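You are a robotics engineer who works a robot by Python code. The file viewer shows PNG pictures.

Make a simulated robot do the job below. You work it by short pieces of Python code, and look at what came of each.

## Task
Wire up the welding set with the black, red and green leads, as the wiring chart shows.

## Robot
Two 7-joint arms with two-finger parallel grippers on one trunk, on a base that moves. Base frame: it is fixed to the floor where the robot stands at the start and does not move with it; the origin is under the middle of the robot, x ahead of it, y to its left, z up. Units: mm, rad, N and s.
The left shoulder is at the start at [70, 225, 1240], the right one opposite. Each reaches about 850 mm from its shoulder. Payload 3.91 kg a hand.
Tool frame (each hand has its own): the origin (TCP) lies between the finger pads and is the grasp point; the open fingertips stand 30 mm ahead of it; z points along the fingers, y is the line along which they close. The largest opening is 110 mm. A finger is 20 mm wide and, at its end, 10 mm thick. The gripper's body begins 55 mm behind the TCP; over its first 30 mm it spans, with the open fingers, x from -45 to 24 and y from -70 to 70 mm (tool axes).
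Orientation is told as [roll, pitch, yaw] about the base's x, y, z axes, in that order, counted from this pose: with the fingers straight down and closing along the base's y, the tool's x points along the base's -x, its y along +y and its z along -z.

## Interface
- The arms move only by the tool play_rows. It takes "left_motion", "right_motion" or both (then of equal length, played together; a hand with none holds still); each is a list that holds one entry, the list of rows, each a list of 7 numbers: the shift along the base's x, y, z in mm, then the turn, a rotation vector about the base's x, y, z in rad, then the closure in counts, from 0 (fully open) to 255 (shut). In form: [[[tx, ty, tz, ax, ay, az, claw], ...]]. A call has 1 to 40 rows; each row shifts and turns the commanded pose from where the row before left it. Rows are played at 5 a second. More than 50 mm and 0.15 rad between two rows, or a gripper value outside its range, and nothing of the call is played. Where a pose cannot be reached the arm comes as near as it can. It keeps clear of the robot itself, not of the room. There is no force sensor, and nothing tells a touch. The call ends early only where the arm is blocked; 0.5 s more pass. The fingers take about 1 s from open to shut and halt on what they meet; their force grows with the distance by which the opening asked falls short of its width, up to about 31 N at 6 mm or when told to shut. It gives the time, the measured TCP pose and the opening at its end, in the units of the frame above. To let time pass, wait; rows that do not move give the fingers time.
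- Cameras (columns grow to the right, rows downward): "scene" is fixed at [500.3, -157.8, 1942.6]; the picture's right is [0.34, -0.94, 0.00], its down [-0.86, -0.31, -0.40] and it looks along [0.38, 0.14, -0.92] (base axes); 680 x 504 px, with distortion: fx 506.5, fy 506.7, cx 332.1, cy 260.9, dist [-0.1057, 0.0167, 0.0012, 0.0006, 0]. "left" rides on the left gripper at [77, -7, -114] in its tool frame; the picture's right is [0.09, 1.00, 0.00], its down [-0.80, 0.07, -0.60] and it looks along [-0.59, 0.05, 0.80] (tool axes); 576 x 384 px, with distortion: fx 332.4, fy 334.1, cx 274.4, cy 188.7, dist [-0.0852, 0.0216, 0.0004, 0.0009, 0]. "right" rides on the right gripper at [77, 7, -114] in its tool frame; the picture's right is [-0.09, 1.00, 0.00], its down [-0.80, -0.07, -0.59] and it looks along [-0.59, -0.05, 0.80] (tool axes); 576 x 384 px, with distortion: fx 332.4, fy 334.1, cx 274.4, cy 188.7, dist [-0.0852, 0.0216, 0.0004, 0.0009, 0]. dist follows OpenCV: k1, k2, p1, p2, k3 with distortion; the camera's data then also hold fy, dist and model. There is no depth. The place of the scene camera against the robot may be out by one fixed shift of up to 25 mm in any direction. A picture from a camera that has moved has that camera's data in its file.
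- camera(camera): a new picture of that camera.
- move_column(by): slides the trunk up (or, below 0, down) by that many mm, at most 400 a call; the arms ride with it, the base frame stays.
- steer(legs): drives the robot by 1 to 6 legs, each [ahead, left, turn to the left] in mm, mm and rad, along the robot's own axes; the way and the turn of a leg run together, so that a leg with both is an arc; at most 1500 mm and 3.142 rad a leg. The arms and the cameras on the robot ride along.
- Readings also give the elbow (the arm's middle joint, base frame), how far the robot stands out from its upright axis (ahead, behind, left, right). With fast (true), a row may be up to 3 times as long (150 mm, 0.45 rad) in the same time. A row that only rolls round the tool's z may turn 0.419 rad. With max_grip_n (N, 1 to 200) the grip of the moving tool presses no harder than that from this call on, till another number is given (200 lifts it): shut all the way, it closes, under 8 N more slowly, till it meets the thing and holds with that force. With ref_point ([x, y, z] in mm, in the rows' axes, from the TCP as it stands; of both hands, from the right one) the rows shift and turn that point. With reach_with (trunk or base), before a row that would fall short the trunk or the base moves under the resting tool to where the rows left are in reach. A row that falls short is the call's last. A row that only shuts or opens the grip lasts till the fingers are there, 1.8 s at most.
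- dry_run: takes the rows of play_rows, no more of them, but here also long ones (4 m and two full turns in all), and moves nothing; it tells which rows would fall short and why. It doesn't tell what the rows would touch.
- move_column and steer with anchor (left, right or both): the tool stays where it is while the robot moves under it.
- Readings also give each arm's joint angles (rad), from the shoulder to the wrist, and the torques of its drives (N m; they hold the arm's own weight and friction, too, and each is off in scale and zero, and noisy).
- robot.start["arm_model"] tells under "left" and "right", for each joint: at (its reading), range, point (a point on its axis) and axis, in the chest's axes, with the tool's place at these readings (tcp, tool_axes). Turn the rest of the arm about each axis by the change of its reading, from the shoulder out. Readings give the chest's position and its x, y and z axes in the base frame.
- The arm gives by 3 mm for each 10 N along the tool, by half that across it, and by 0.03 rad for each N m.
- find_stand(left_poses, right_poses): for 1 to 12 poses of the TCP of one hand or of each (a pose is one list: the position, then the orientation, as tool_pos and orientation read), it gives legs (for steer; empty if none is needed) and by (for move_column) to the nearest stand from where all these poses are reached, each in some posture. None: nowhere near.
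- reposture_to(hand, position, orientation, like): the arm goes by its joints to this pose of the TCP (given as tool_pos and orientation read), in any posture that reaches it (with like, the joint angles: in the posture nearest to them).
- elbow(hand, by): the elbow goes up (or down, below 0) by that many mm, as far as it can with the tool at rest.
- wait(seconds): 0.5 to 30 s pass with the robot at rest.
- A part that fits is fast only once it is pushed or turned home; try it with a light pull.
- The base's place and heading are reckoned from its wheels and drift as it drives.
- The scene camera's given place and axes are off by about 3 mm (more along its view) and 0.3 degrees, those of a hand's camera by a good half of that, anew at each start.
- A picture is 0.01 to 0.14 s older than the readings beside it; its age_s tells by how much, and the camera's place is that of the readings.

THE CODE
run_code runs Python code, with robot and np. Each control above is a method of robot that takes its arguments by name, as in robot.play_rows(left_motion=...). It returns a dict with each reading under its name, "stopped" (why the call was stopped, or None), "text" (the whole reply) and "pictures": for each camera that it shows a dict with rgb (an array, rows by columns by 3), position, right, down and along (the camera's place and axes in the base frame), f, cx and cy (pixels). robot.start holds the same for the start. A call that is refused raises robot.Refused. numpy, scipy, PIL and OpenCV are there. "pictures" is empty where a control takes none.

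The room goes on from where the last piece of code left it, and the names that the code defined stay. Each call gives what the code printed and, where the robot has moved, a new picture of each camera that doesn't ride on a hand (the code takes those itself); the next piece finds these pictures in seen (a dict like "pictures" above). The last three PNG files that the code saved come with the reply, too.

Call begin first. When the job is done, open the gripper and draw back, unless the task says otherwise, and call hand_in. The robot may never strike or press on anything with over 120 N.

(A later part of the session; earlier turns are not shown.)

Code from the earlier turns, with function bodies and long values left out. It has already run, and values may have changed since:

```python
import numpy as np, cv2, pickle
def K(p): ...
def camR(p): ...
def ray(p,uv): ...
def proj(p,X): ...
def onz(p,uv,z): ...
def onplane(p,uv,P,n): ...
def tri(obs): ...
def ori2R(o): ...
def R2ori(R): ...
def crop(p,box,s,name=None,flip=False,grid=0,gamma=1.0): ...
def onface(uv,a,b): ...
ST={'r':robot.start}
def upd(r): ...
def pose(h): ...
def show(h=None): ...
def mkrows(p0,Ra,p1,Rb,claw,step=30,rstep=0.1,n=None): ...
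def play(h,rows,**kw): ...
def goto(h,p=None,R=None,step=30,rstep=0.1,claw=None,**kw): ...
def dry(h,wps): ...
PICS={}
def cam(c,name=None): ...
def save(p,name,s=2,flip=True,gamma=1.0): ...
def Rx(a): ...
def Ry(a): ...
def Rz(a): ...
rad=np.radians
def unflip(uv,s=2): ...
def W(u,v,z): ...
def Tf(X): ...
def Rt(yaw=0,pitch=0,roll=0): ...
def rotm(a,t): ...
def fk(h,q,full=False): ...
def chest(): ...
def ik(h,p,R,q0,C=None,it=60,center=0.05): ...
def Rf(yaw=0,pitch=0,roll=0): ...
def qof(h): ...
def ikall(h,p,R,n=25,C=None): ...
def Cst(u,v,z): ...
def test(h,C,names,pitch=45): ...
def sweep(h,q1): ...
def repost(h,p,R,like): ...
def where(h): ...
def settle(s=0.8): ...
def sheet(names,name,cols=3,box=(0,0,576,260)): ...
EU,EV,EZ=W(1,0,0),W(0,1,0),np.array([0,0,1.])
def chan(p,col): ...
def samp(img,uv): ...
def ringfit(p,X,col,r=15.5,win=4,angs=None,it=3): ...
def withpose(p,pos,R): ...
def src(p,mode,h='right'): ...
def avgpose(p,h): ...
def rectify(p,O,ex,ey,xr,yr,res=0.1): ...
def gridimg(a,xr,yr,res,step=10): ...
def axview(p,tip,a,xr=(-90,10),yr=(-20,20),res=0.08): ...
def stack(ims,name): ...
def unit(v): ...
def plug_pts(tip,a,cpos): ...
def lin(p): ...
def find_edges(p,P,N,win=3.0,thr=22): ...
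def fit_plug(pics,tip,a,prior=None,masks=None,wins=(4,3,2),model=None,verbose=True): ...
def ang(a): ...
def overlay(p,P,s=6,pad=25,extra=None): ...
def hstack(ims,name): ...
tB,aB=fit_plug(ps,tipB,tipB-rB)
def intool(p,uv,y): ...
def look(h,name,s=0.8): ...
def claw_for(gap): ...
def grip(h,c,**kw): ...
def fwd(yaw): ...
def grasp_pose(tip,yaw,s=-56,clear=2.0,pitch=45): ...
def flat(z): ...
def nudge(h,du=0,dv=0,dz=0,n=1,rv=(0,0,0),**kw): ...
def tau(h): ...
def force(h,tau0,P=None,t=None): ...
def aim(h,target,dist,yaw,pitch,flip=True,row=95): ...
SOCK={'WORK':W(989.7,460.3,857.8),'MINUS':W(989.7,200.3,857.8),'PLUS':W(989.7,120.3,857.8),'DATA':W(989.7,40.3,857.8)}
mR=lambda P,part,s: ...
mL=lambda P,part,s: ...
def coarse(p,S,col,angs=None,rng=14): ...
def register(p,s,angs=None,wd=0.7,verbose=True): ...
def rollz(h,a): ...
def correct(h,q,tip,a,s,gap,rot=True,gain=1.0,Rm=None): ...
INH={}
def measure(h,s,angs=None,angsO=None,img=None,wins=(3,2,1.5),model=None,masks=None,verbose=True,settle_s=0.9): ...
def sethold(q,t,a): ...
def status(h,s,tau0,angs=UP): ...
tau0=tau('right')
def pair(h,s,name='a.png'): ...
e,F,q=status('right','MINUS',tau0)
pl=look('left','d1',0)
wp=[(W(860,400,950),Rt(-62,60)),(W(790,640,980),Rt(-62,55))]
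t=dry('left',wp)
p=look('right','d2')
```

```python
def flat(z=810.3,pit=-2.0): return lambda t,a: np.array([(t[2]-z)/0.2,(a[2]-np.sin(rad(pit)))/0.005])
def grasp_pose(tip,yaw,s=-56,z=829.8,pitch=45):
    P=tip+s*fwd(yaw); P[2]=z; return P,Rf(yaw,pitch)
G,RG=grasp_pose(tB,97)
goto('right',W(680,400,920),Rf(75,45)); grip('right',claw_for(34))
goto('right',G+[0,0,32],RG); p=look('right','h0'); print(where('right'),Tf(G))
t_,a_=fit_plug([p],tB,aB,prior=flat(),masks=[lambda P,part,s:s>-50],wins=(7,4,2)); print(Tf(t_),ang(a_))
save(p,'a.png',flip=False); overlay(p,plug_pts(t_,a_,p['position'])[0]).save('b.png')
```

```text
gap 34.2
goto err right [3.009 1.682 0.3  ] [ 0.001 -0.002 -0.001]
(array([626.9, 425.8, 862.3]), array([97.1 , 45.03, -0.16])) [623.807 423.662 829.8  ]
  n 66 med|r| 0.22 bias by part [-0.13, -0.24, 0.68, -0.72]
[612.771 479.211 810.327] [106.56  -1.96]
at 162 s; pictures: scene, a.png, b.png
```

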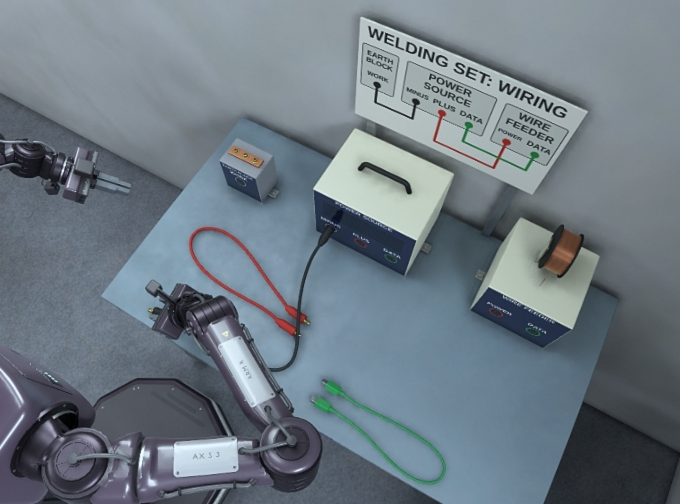

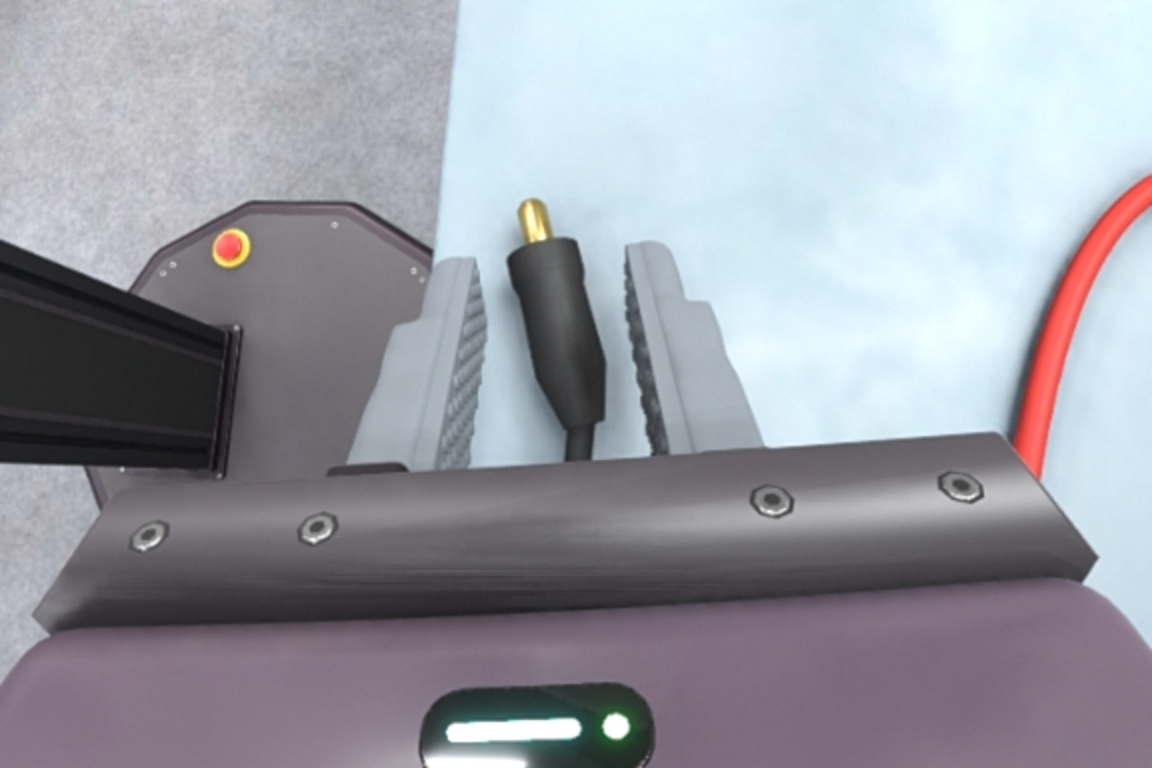

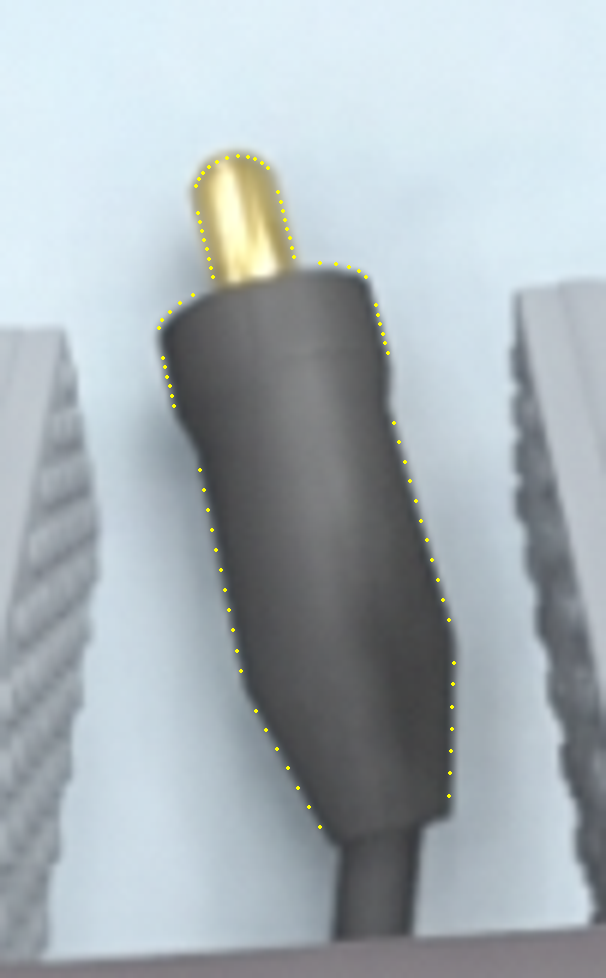

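```python
def lower(h,G,RG,zmin=826.5):
    goto(h,G+[0,0,22],RG,step=12,rstep=0.06); settle(0.6)
    goto(h,G+[0,0,7],RG,step=6); settle(0.6)
    goto(h,G+[0,0,2.5],RG,step=3); settle(0.6); t0=tau(h)
    for i in range(8):
        nudge(h,dz=-1); settle(0.5); F=force(h,t0); z=pose(h)[0][2]; print('  z',z,'F',F)
        if F[2]>1.6 or z<zmin: break
    nudge(h,dz=1.8 if F[2]>1.6 else 0); settle(0.5); print(where(h),force(h,t0))
G,RG=grasp_pose(t_,106.6,s=-55.5)
print(dry('right',[(G,RG),(G+[0,0,60],RG),(W(720,440,900),Rf(70,45)),(W(830,460,895),Rf(30,45)),(W(915,460,880),Rf(0,47)),(W(955,460,878),Rf(0,47))]))
lower('right',G,RG); p=look('right','h1'); save(p,'a.png',flip=False)
t1,a1=fit_plug([p],t_,a_,prior=flat(),masks=[lambda P,part,s:s>-25]); print(Tf(t1),ang(a1),'in tool',p['R'].T@(t1-p['tcp']))
```

```text
every row is in reach
  z 831.4 F [-0.3 -0.4  0.7]
  z 830.7 F [ 0.   0.3 -0.1]
  z 827.4 F [ 0.1  0.9 -0.7]
  z 827.0 F [0.3 0.5 0.5]
  z 826.9 F [-0.5  0.   4.3]
(array([628.5, 426.9, 827.4]), array([106.74,  45.09,   0.08])) [-0.4 -1.5  0.5]
  n 48 med|r| 0.42 bias by part [-0.18, -0.36, 0.85, -0.76]
[612.407 479.041 810.329] [106.5   -1.93] in tool [25.622  0.145 51.063]
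at 172 s; pictures: scene, a.png
```

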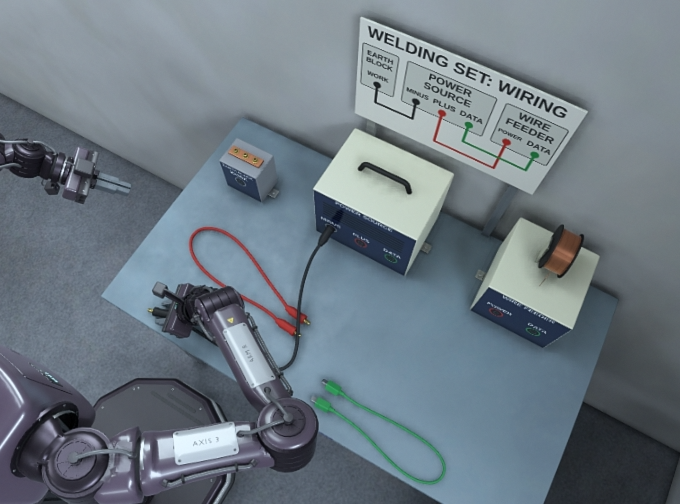

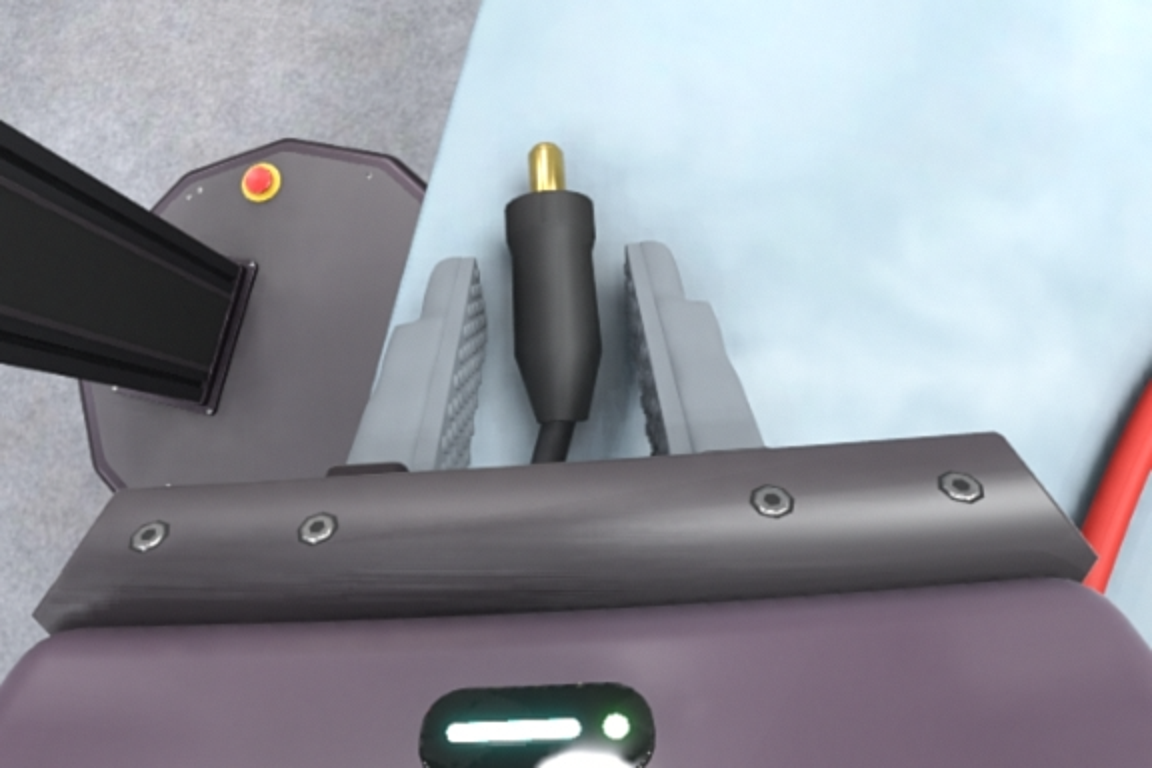

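```python
grip('right',255); p=look('right','h3')
t3,a3=fit_plug([p],t1,a1,prior=flat(811.5,1.0),masks=[lambda P,part,s:s>-25]); print(Tf(t3),ang(a3)); sethold(p,t3,a3)
nudge('right',dz=50,n=5)
wp=[(W(680,520,900),Rf(100,45)),(W(720,620,900),Rf(95,45))]
t=dry('right',wp);print(t)
goto('right',*wp[0],step=15,rstep=0.06); s1=cam('scene'); t0=tau('right')
if 'short' not in t: goto('right',*wp[1],step=15,rstep=0.06)
show()
```

```text
gap 19.9
  n 46 med|r| 0.29 bias by part [-0.25, -0.43, 0.27, -0.29]
[612.238 479.285 811.528] [106.74   1.04]
in hand {'t': array([25.743, -0.188, 51.197]), 'a': array([0.72 , 0.002, 0.694])}
every row is in reach
left [886.7, 497.5, 982.4] [-0.004, -0.961, -1.249] gap 2.9 q [0.843, 1.197, -0.747, 1.937, -0.909, 0.236, 1.162] elbow [590.2, 873.2, 1088.0]
right [817.0, 490.3, 900.2] [-0.003, 0.784, -1.653] gap 19.9 q [1.435, 0.302, -1.606, 1.581, -0.768, 0.166, -1.937] elbow [645.5, 59.6, 1114.4]
t 180.2 base [338.5, 411.7, -0.164] chest [343.0, 411.3, 1155.9] out [563.0, 265.0, 578.0, 355.0]
at 180 s; pictures: scene
```

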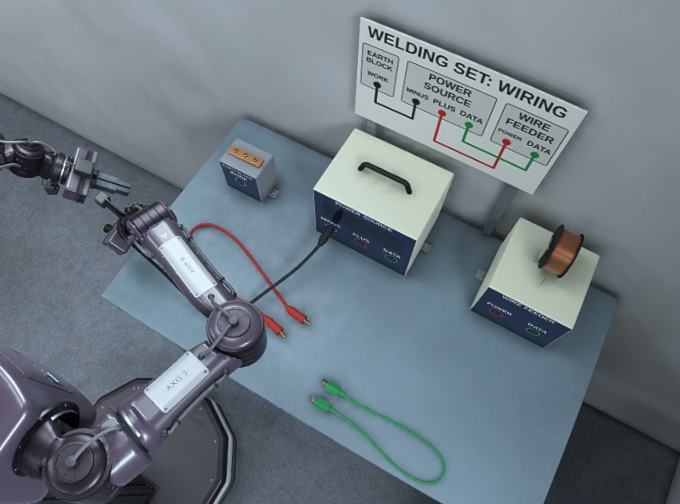

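```python
goto('left',W(850,790,985),Rt(-62,55))
goto('right',W(800,570,900),Rf(55,45),step=15,rstep=0.06)
goto('right',W(880,490,890),Rf(15,45),step=15,rstep=0.06)
R=Rf(0,44); P=SOCK['WORK']-20*EU-R@INH['t']; goto('right',P,R,step=15,rstep=0.06)
P,R=aim('left',SOCK['WORK']-10*EU,280,-62,62,flip=False,row=85); print(Tf(P))
wp=[(P+W(-30,50,20),R),(P,R)]
t=dry('left',wp);print(t)
if 'short' not in t:
    for a,b in wp: goto('left',a,b)
    qr,ql,t5,a5=measure('right','WORK',img='a.png',wins=(4,3,1.5)); show()
```

```text
[920.219 587.077 915.337]
every row is in reach
  reg right shift [-0.18 -0.6  -0.28] ring dist - read -0.17 n 72 rms 0.05
  reg left shift [-0.87 -0.53 -1.04] ring dist - read -0.59 n 72 rms 0.05
  n 30 med|r| 0.50 bias by part [-0.59, -0.53, None, -0.08]
  n 55 med|r| 0.29 bias by part [-0.21, -0.31, 0.32, -0.29]
pred [-22.65   1.05  -2.09] [-0.1   0.29] FIT [-22.09   1.24  -3.29] [0.16 0.42]
left [1005.7, 423.5, 917.8] [0.001, -1.085, -1.248] gap 2.9 q [0.96, 0.745, -0.913, 1.34, -0.829, 0.237, 0.848] elbow [667.1, 778.0, 1033.9]
right [978.1, 301.1, 874.3] [0.003, 0.772, 2.974] gap 19.9 q [1.285, 0.274, -1.424, 1.36, -0.997, -0.911, -0.85] elbow [641.1, 68.3, 1077.5]
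t 192.9 base [338.5, 411.7, -0.164] chest [343.9, 410.4, 1157.6] out [689.0, 265.0, 496.0, 357.0]
at 193 s; pictures: scene, a.png
```

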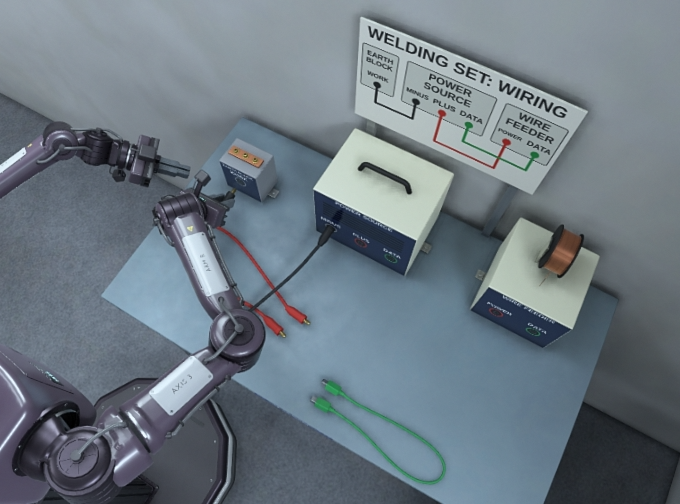

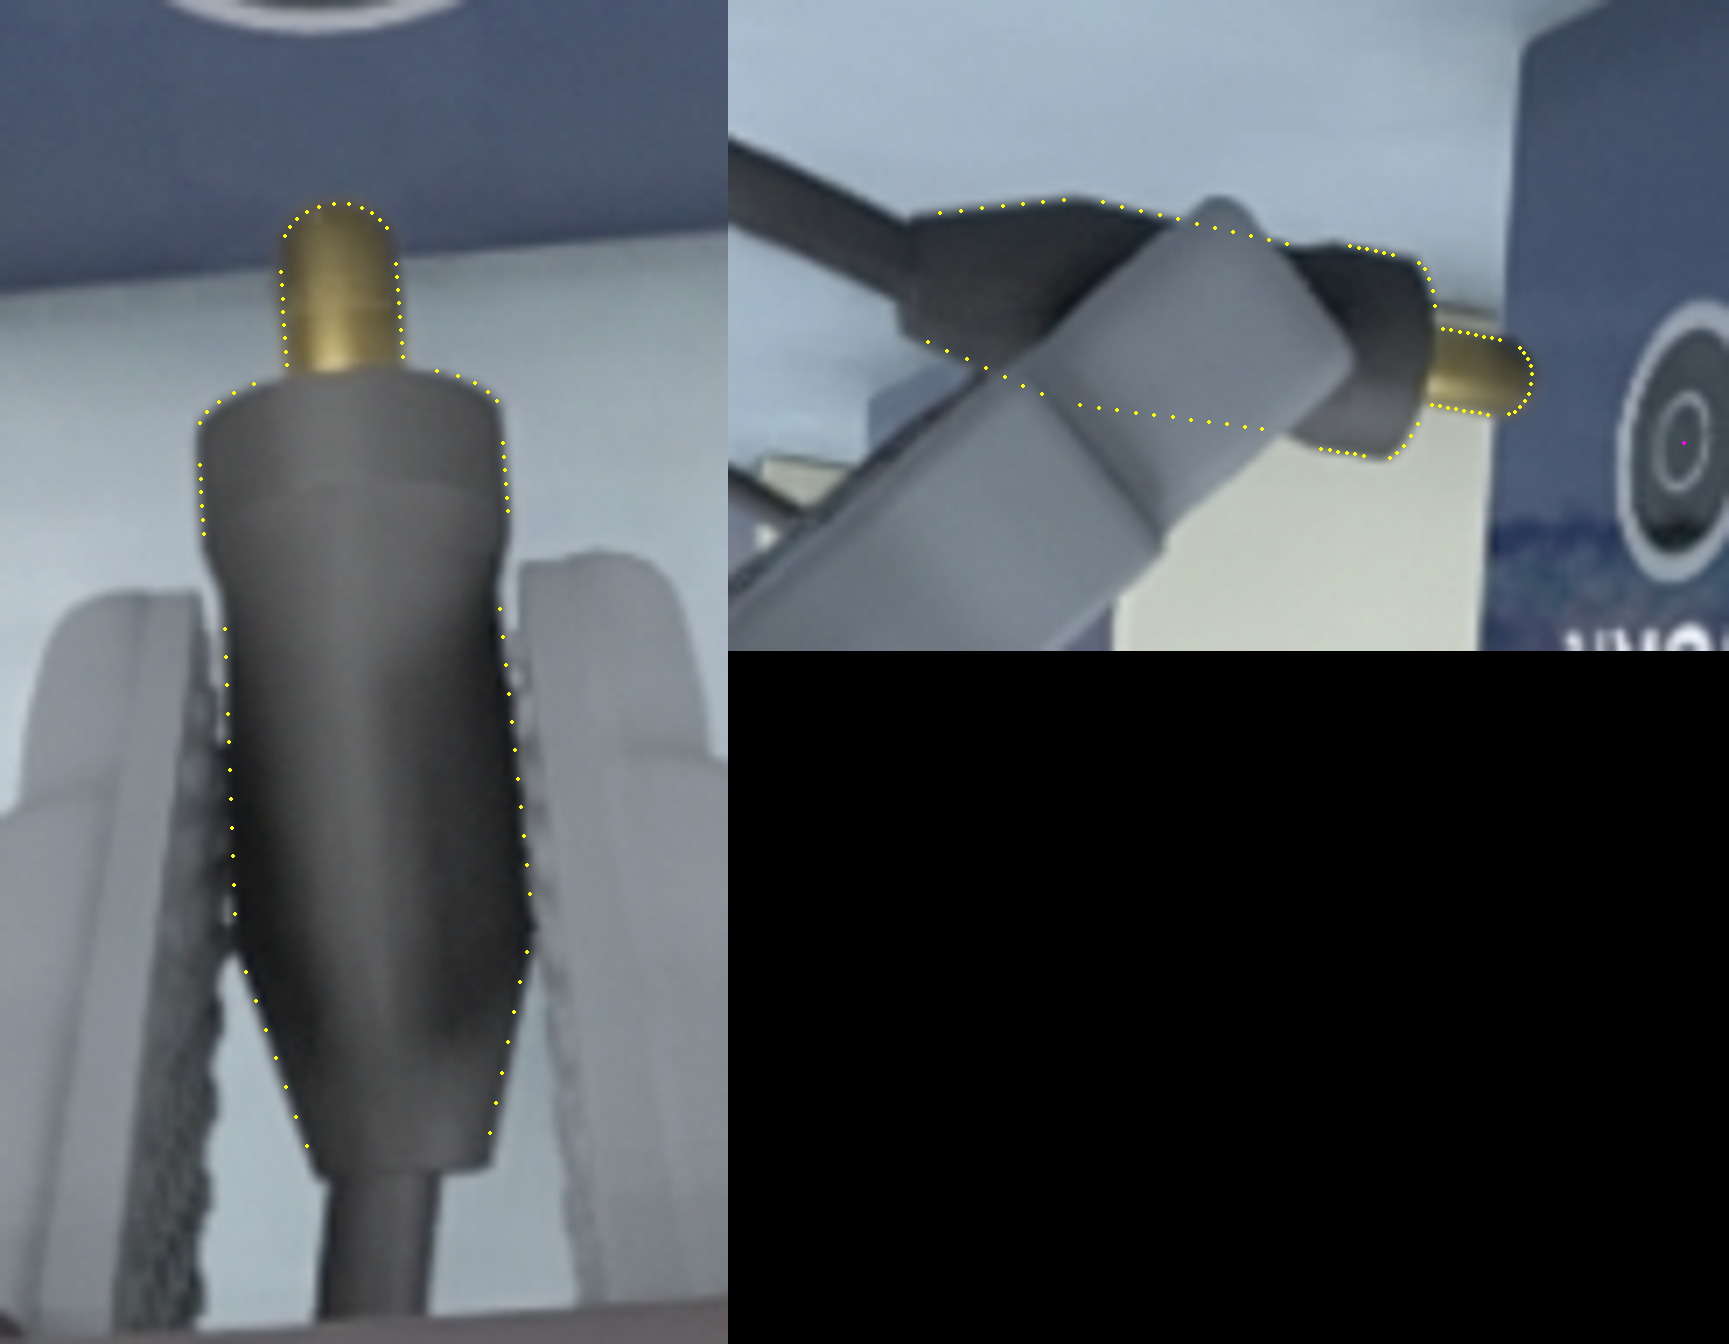

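```python
A=onz(PICS['w0'],(232,131.5),801.3);B=onz(PICS['w0'],(352.5,122),801.3);print(Tf(A),Tf(B))
sethold(qr,t5,a5)
correct('right',qr,t5,a5,'WORK',5.0,gain=0.7)
qr,ql,t5,a5=measure('right','WORK',verbose=False)
def align(h,s,gap=2.0,tol=0.6,q=None,t=None,a=None,**kw):
    for i in range(4):
        correct(h,q,t,a,s,gap,rot=False)
        q,qo,t,a=measure(h,s,verbose=False,img='a.png',**kw); e=Tf(t-SOCK[s])
        if np.hypot(e[1],e[2])<tol: break
    return q,t,a
qr,t5,a5=align('right','WORK',q=qr,t=t5,a=a5)
```

```text
[989.66  512.963 801.3  ] [989.936 408.291 801.3  ]
in hand {'t': array([25.307, -0.379, 52.447]), 'a': array([ 0.721, -0.003,  0.693])}
pred [-3.98  0.23  0.77] [ 0.31 -0.27] FIT [-3.73  0.27  0.61] [ 0.84 -0.53]
pred [-2.4  -0.67 -0.48] [ 0.32 -0.3 ] FIT [-2.25 -0.7  -0.6 ] [ 0.2  -0.59]
pred [-2.32 -0.37  0.23] [ 0.33 -0.29] FIT [-2.12 -0.31  0.23] [ 0.9  -0.29]
at 198 s; pictures: scene, a.png
```

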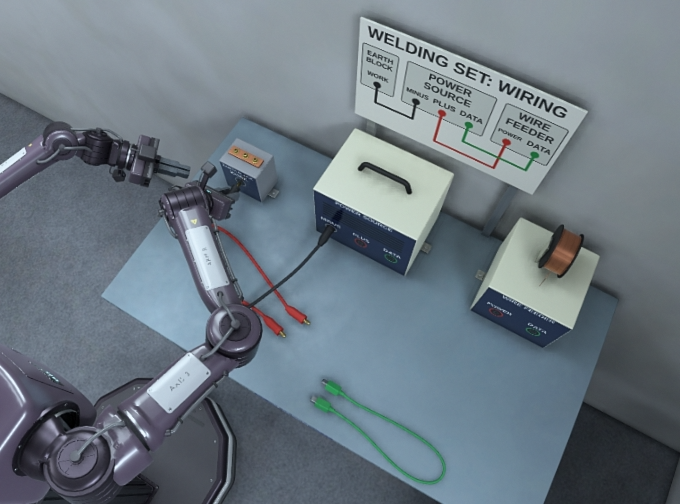

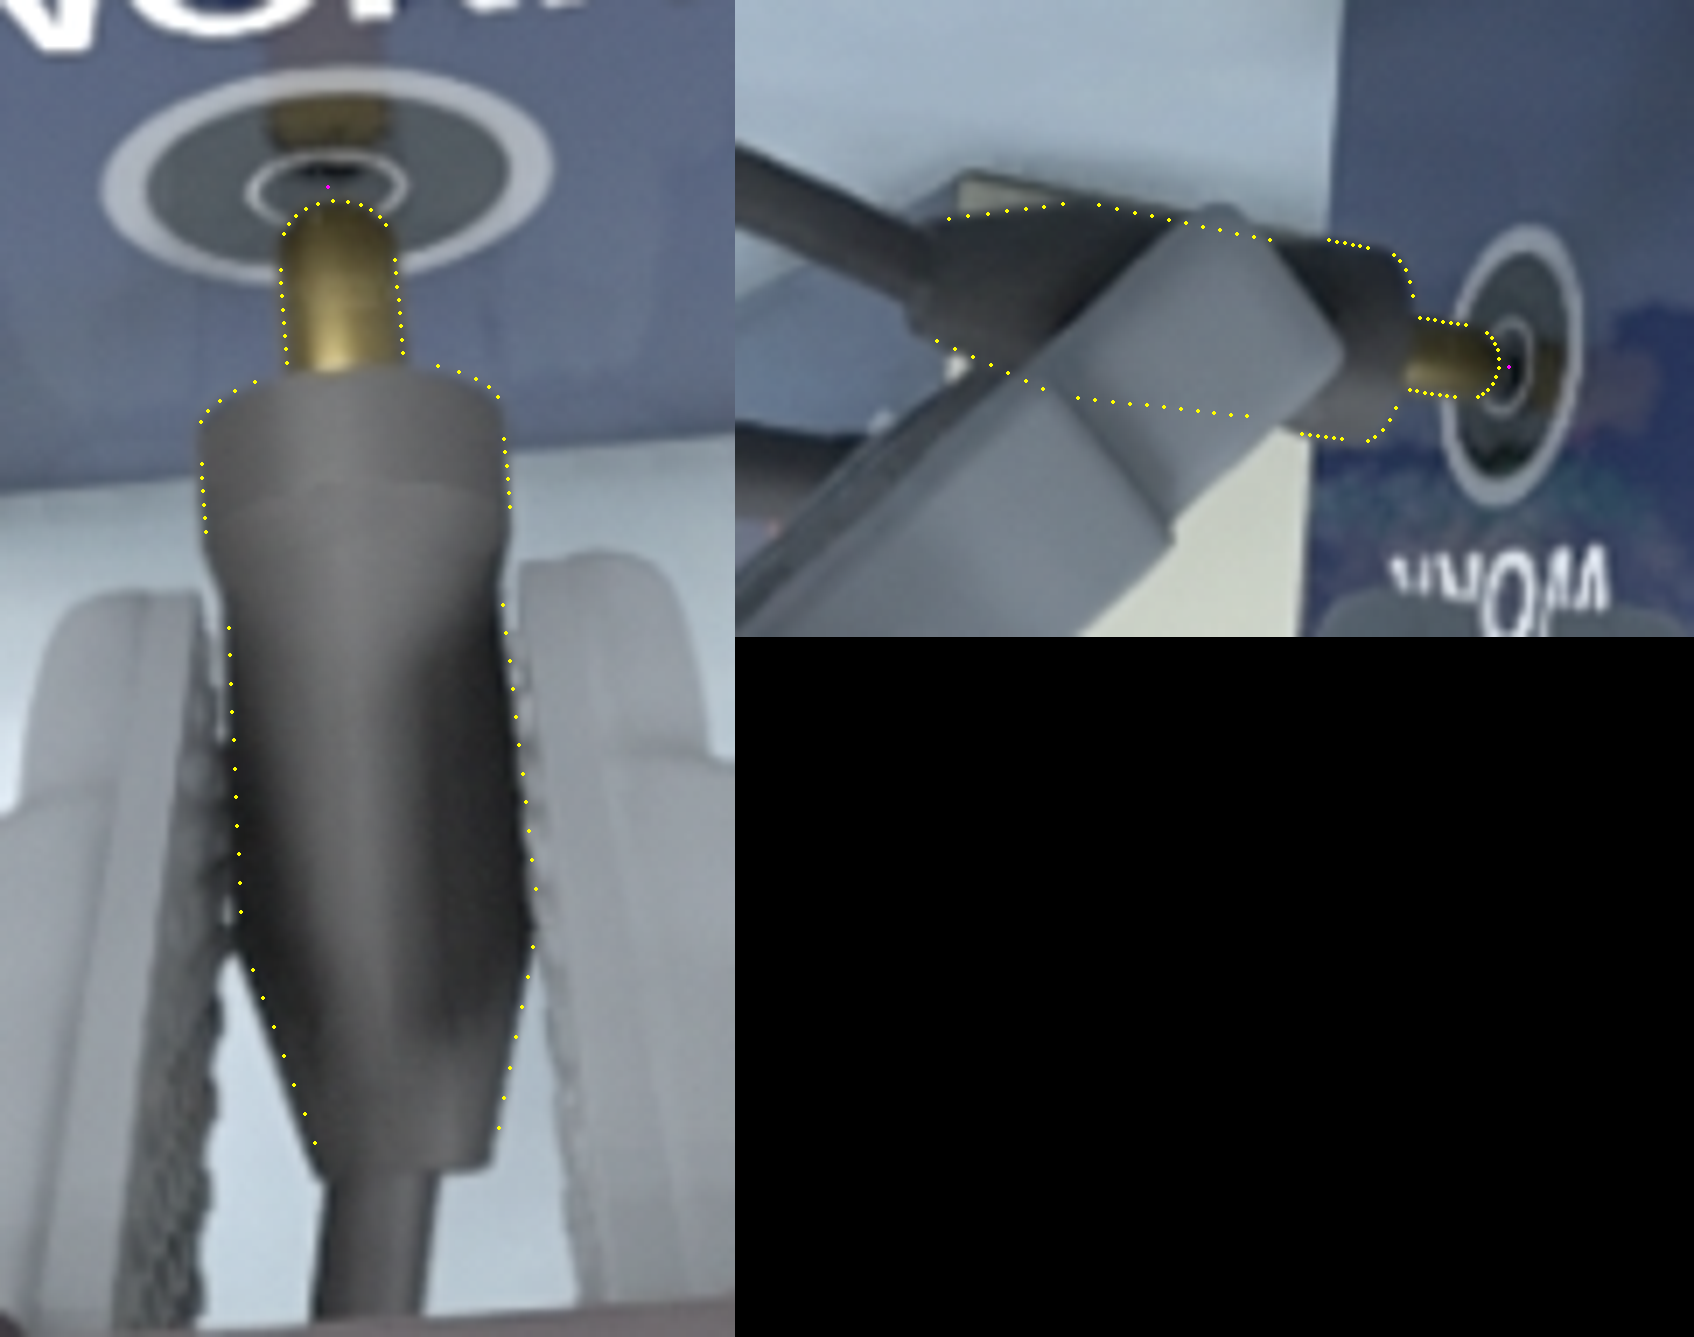

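```python
def insert(h,s,full=16.3,first=(0,0)):
    global tau0
    tau0=tau(h); e=np.array([-2.,0,0]); last=-99; 
    for i in range(22):
        st=3 if e[0]<8 else 1.5
        nudge(h,st,*(first if i==0 else (0,0)),n=2); e,F,q=status(h,s,tau0)
        f=np.linalg.norm(F)
        if e[0]<7 and f>12: print('early force'); return False
        if e[0]>full-0.9 and e[0]-last<0.15 and -F[0]>19: print('home'); return True
        if f>32: print('force limit'); return False
        last=e[0]
    return False
ok=insert('right','WORK',first=(0.3,-0.1)); pair('right','WORK')
```

```text
tip [1.24 0.92 0.85] ang [ 0.3  -0.29] F [ 0.9  0.5 -0.6] tcp [936.5 461.6 880.4] gap 19.9
tip [3.66 0.13 0.35] ang [ 0.2  -0.42] F [-2.6 -1.9  0.3] tcp [938.6 460.9 879.7] gap 19.9
tip [5.51 0.13 0.11] ang [ 0.08 -0.56] F [-6.4 -1.8  0.8] tcp [941.2 460.3 879. ] gap 19.9
tip [8.36 0.14 0.22] ang [ 0.17 -0.48] F [-5.4 -1.4  0.5] tcp [944.1 461.9 879.8] gap 19.9
tip [9.61 0.16 0.3 ] ang [ 0.23 -0.53] F [-5.7 -1.   0.4] tcp [944.9 461.6 880. ] gap 19.9
tip [10.14  0.17  0.18] ang [ 0.34 -0.6 ] F [-10.1  -1.6   1.8] tcp [944.7 461.2 879.4] gap 19.9
tip [10.61  0.19  0.34] ang [ 0.29 -0.84] F [-12.7  -2.6   0.9] tcp [946.  460.5 880.3] gap 19.9
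tip [11.32  0.24  0.14] ang [ 0.23 -0.81] F [-16.1  -4.4   2.8] tcp [947.3 461.4 880.2] gap 19.9
tip [11.9   0.21  0.34] ang [ 0.2  -0.99] F [-18.8  -4.7   2.1] tcp [947.9 461.5 880.7] gap 19.9
tip [12.21  0.22  0.33] ang [ 0.17 -0.87] F [-20.   -4.7   3.4] tcp [948.2 461.  881. ] gap 19.9
tip [15.53  0.24  0.56] ang [ 0.2 -0.8] F [-14.   -3.    1.8] tcp [951.3 461.  880.2] gap 19.9
tip [15.9   0.28  0.52] ang [ 0.29 -0.8 ] F [-18.1  -3.9   3.2] tcp [951.6 461.  880.2] gap 19.9
tip [15.95  0.3   0.42] ang [ 0.35 -0.89] F [-22.5  -4.6   4.1] tcp [951.7 460.7 879.7] gap 19.9
home
at 214 s; pictures: scene, a.png
```

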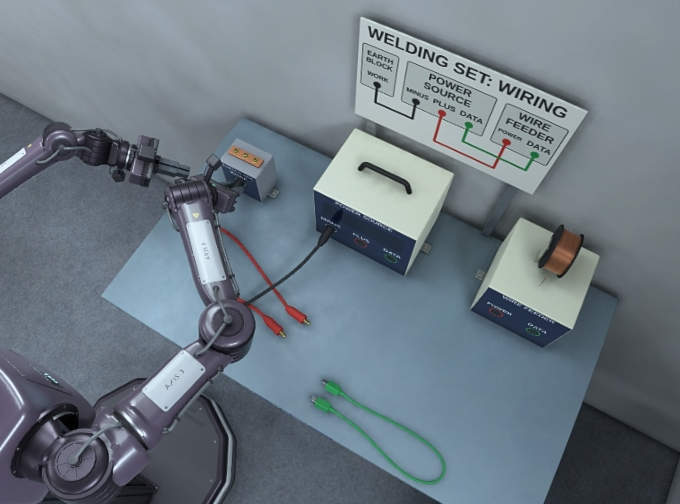

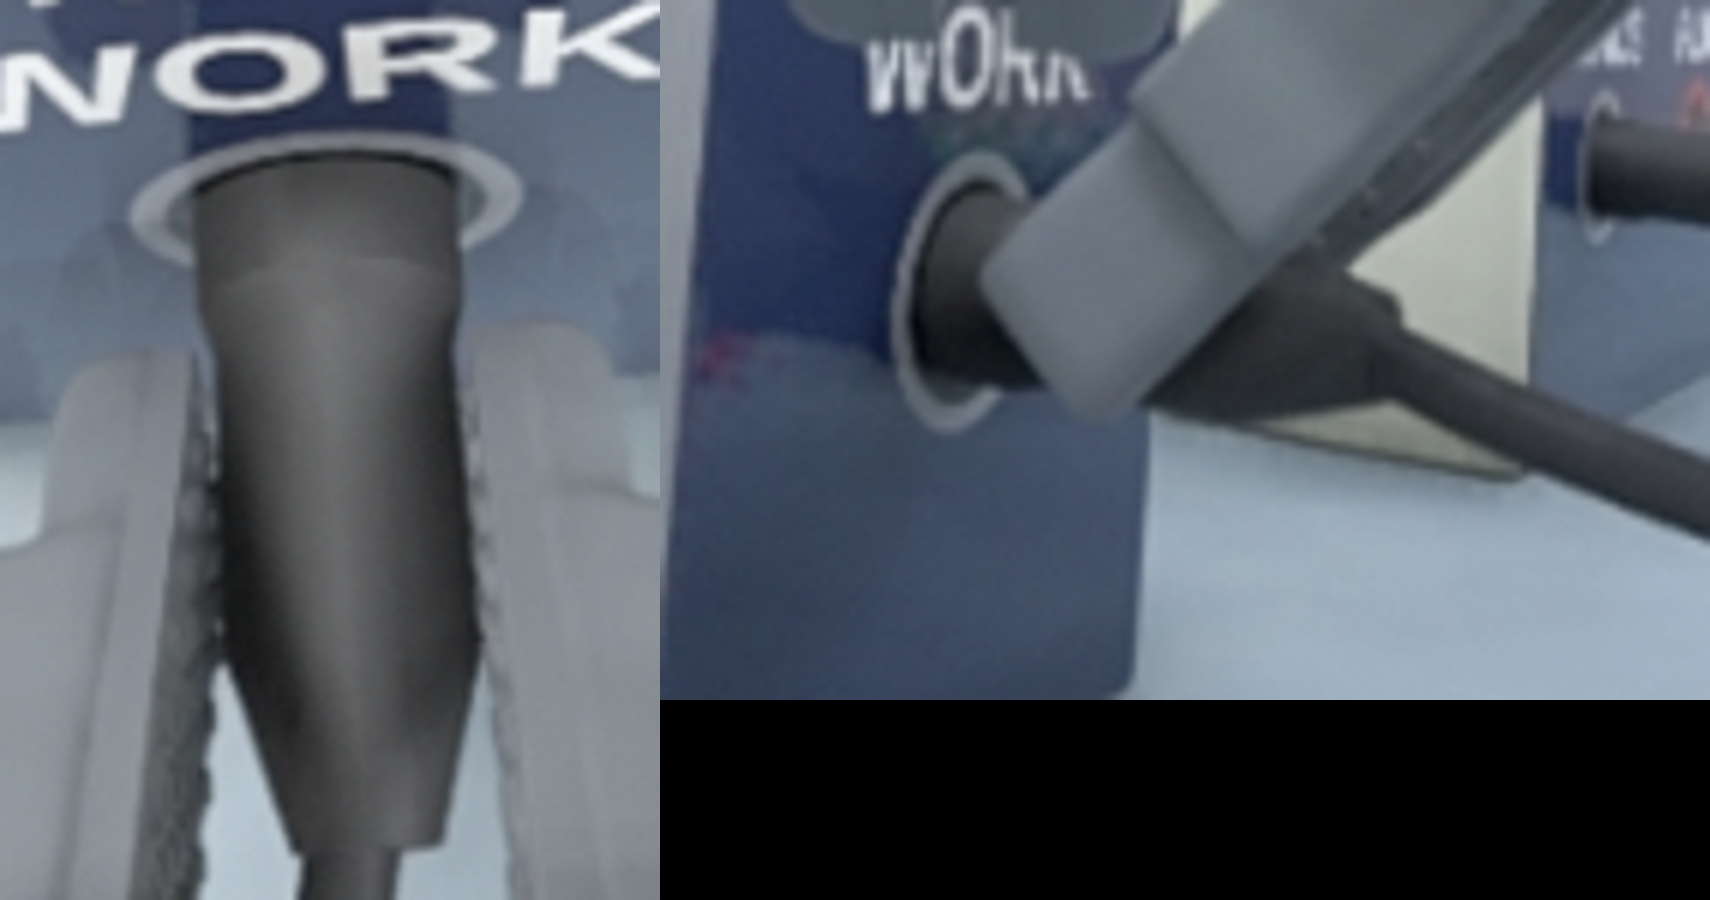

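```python
def pulltest(h,s,Fp=5):
    e0,F,q=status(h,s,tau0)
    for i in range(10):
        nudge(h,-3 if F[0]<-7 else -1,0,0,n=2); e,F,q=status(h,s,tau0)
        if F[0]>Fp or e0[0]-e[0]>1: break
    held=e0[0]-e[0]<0.6; print('held',held)
    nudge(h,max(0,F[0])*0.35+0.3,0,0,n=2); status(h,s,tau0); return held
if pulltest('right','WORK'):
    grip('right',claw_for(40))
    nudge('right',-25,0,35,n=5)
    pl=look('left','d1'); save(pl,'a.png')
    nudge('right',-40,0,50,n=4)
    goto('left',W(830,760,990),Rt(-62,55))
    goto('right',W(800,100,1020),Rf(0,40))
    p=look('right','d2'); save(p,'b.png',flip=False)
```

```text
tip [15.99  0.31  0.32] ang [ 0.35 -0.9 ] F [-21.9  -4.2   3.8] tcp [951.7 460.7 879.7] gap 19.9
tip [15.98  0.33  0.45] ang [ 0.3  -0.67] F [-13.7  -3.3   2.2] tcp [952.  461.1 879.9] gap 19.9
tip [15.95  0.29  0.54] ang [ 0.19 -0.42] F [-2.6 -1.  -0.3] tcp [952.  461.4 879.9] gap 19.9
tip [15.97  0.28  0.47] ang [ 0.13 -0.41] F [-1.7 -1.  -0.6] tcp [952.1 461.4 879.9] gap 19.9
tip [15.97  0.28  0.51] ang [ 0.13 -0.41] F [ 1.6 -2.  -2.2] tcp [952.1 461.4 879.9] gap 19.9
tip [16.02  0.3   0.4 ] ang [ 0.1  -0.18] F [ 5.3 -0.4 -2. ] tcp [951.4 460.6 879.4] gap 19.9
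held True
tip [15.97  0.31  0.41] ang [ 0.15 -0.53] F [-3.9 -2.9 -1.2] tcp [951.9 461.6 879.7] gap 19.9
gap 40.0
goto err left [ 1.086 -2.923  0.4  ] [-0.001  0.002  0.003]
at 233 s; pictures: scene, a.png, b.png
```

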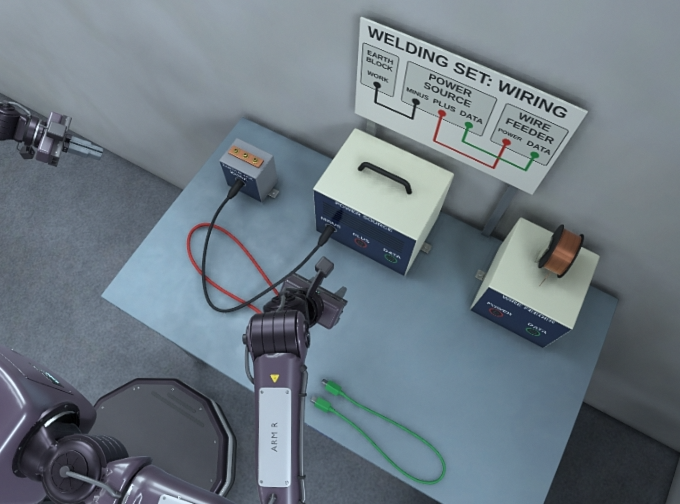

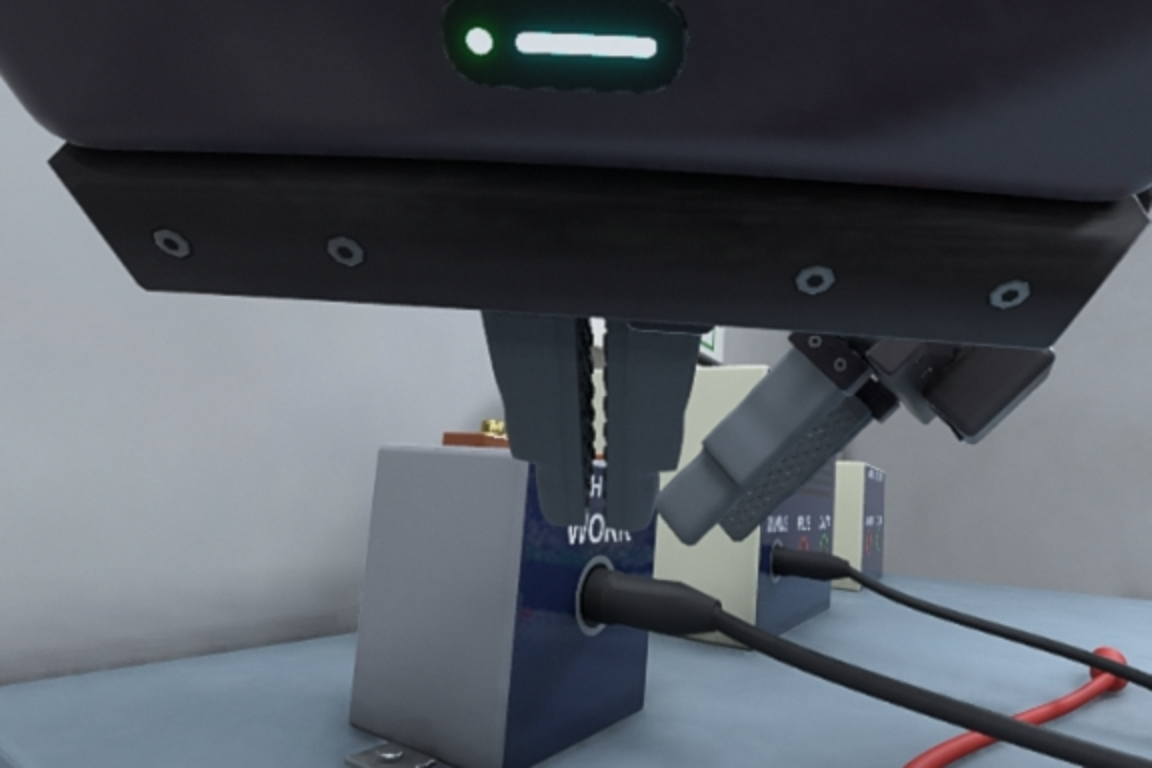

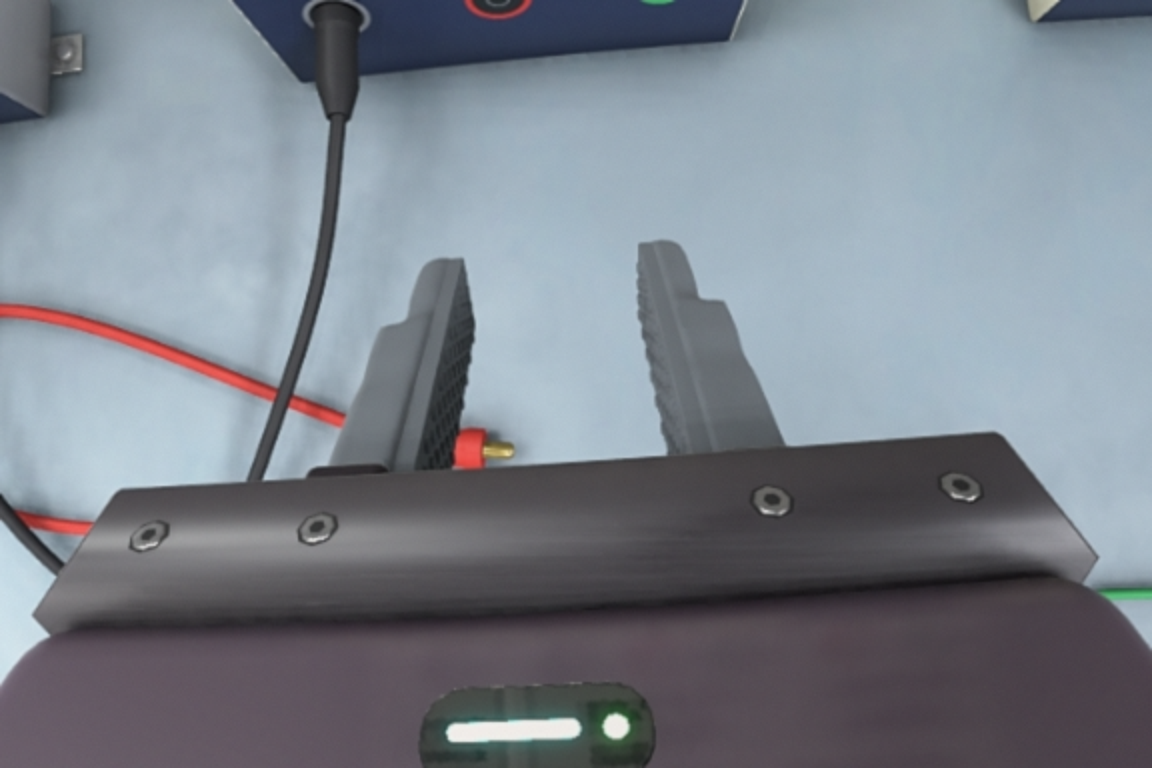

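```python
goto('left',W(800,720,1020),Rt(-55,50))
print(rollz('left',np.pi)); show('left')
r=upd(robot.steer(legs=[[0,-370,0]])); print(Tf(np.r_[ST['r']['robot x, y, heading'][:2],0]))
wp=[(W(700,-330,1080),Rf(-45,70))]
t=dry('right',wp);print(t)
wp2=[(W(640,-420,1120),Rf(-70,75))]
print(dry('right',wp+wp2))
```

```text
True
left [909.2, 576.6, 1018.6] [-0.006, 0.872, 2.005] gap 2.9 q [1.107, 1.353, -0.915, 1.866, -0.986, 0.337, -1.927] elbow [567.9, 894.0, 1133.0]
t 237.0 base [338.5, 411.7, -0.164] chest [341.7, 409.7, 1157.5] out [568.0, 265.0, 584.0, 587.0]
[262.778  91.679   0.   ]
right hand would fall short: row 1 (row 1: joint 5 at its end (1 is at the shoulder); short by 56.0 mm and 0.367 rad; another posture of the arm reaches the last pose; with reach_with the robot looks for a place from which the rows are in reach)
right hand would fall short: row 1, 2 (row 1: joint 5 at its end (1 is at the shoulder); short by 56.0 mm and 0.367 rad; another posture of the arm reaches the last pose; with reach_with the robot looks for a place from which the rows are in reach)
at 240 s; pictures: scene
```

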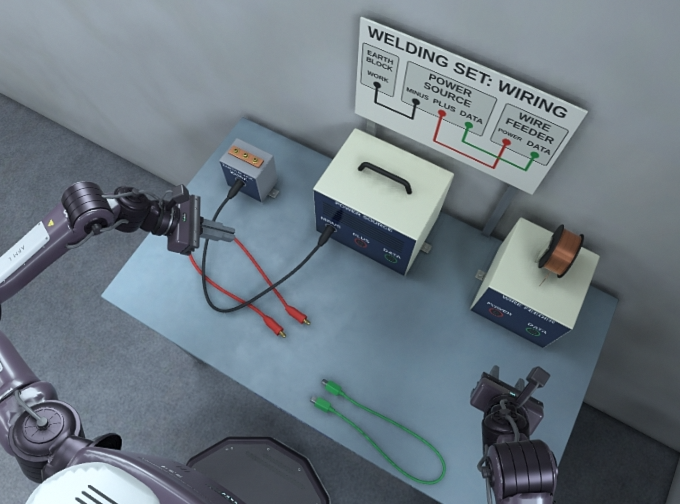

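```python
for P,y,pt in [((600,-380,1050),70,-10),((620,-400,1020),60,-15),((640,-350,1020),60,0),((650,-420,1050),50,-10),((650,-450,1000),-60,45),((700,-500,1050),-60,60),((620,-560,1050),-70,65)]:
    print(P,y,pt,dry('right',[(W(*P),Rf(y,pt))])[:110])
```

```text
(600, -380, 1050) 70 -10 right hand would fall short: row 1 (row 1: joint 3, 5 at its end (1 is at the shoulder); short by 146.0 mm and
(620, -400, 1020) 60 -15 right hand would fall short: row 1 (row 1: joint 3, 5 at its end (1 is at the shoulder); short by 131.0 mm and
(640, -350, 1020) 60 0 right hand would fall short: row 1 (row 1: joint 3, 5 at its end (1 is at the shoulder); short by 92.0 mm and 
(650, -420, 1050) 50 -10 right hand would fall short: row 1 (row 1: joint 3, 5 at its end (1 is at the shoulder); short by 120.0 mm and
(650, -450, 1000) -60 45 every row is in reach
(700, -500, 1050) -60 60 every row is in reach
(620, -560, 1050) -70 65 every row is in reach
at 240 s; pictures: scene
```

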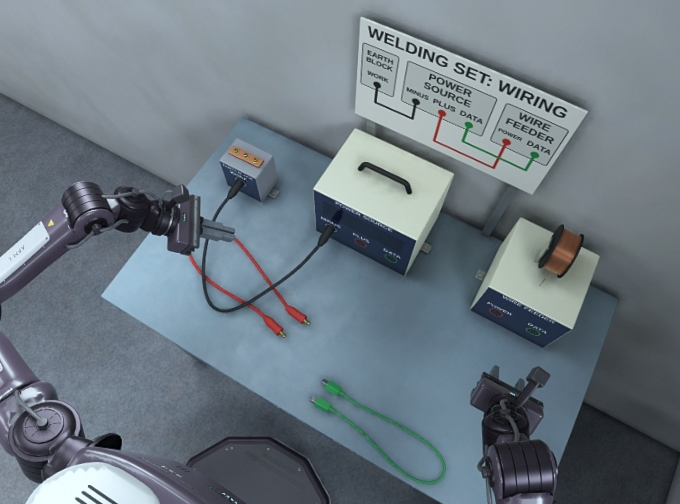

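```python
goto('right',W(680,-440,1030),Rf(-60,50)); p=look('right','side1'); save(p,'a.png',flip=False)
wp=[(W(620,-480,1030),Rf(-90,58))]
t=dry('right',wp);print(t)
if 'short' not in t:
    goto('right',*wp[0]); p=look('right','side2'); save(p,'b.png',flip=False)
show('right')
```

```text
every row is in reach
right [530.2, -575.5, 1029.8] [-0.013, 1.014, 1.395] gap 40.0 q [-0.272, 2.391, -0.112, 2.126, -1.466, -0.307, 0.782] elbow [358.3, -404.5, 1363.8]
t 247.2 base [274.5, 45.8, -0.152] chest [281.0, 45.2, 1158.9] out [567.0, 265.0, 585.0, 605.0]
at 247 s; pictures: scene, a.png, b.png
```

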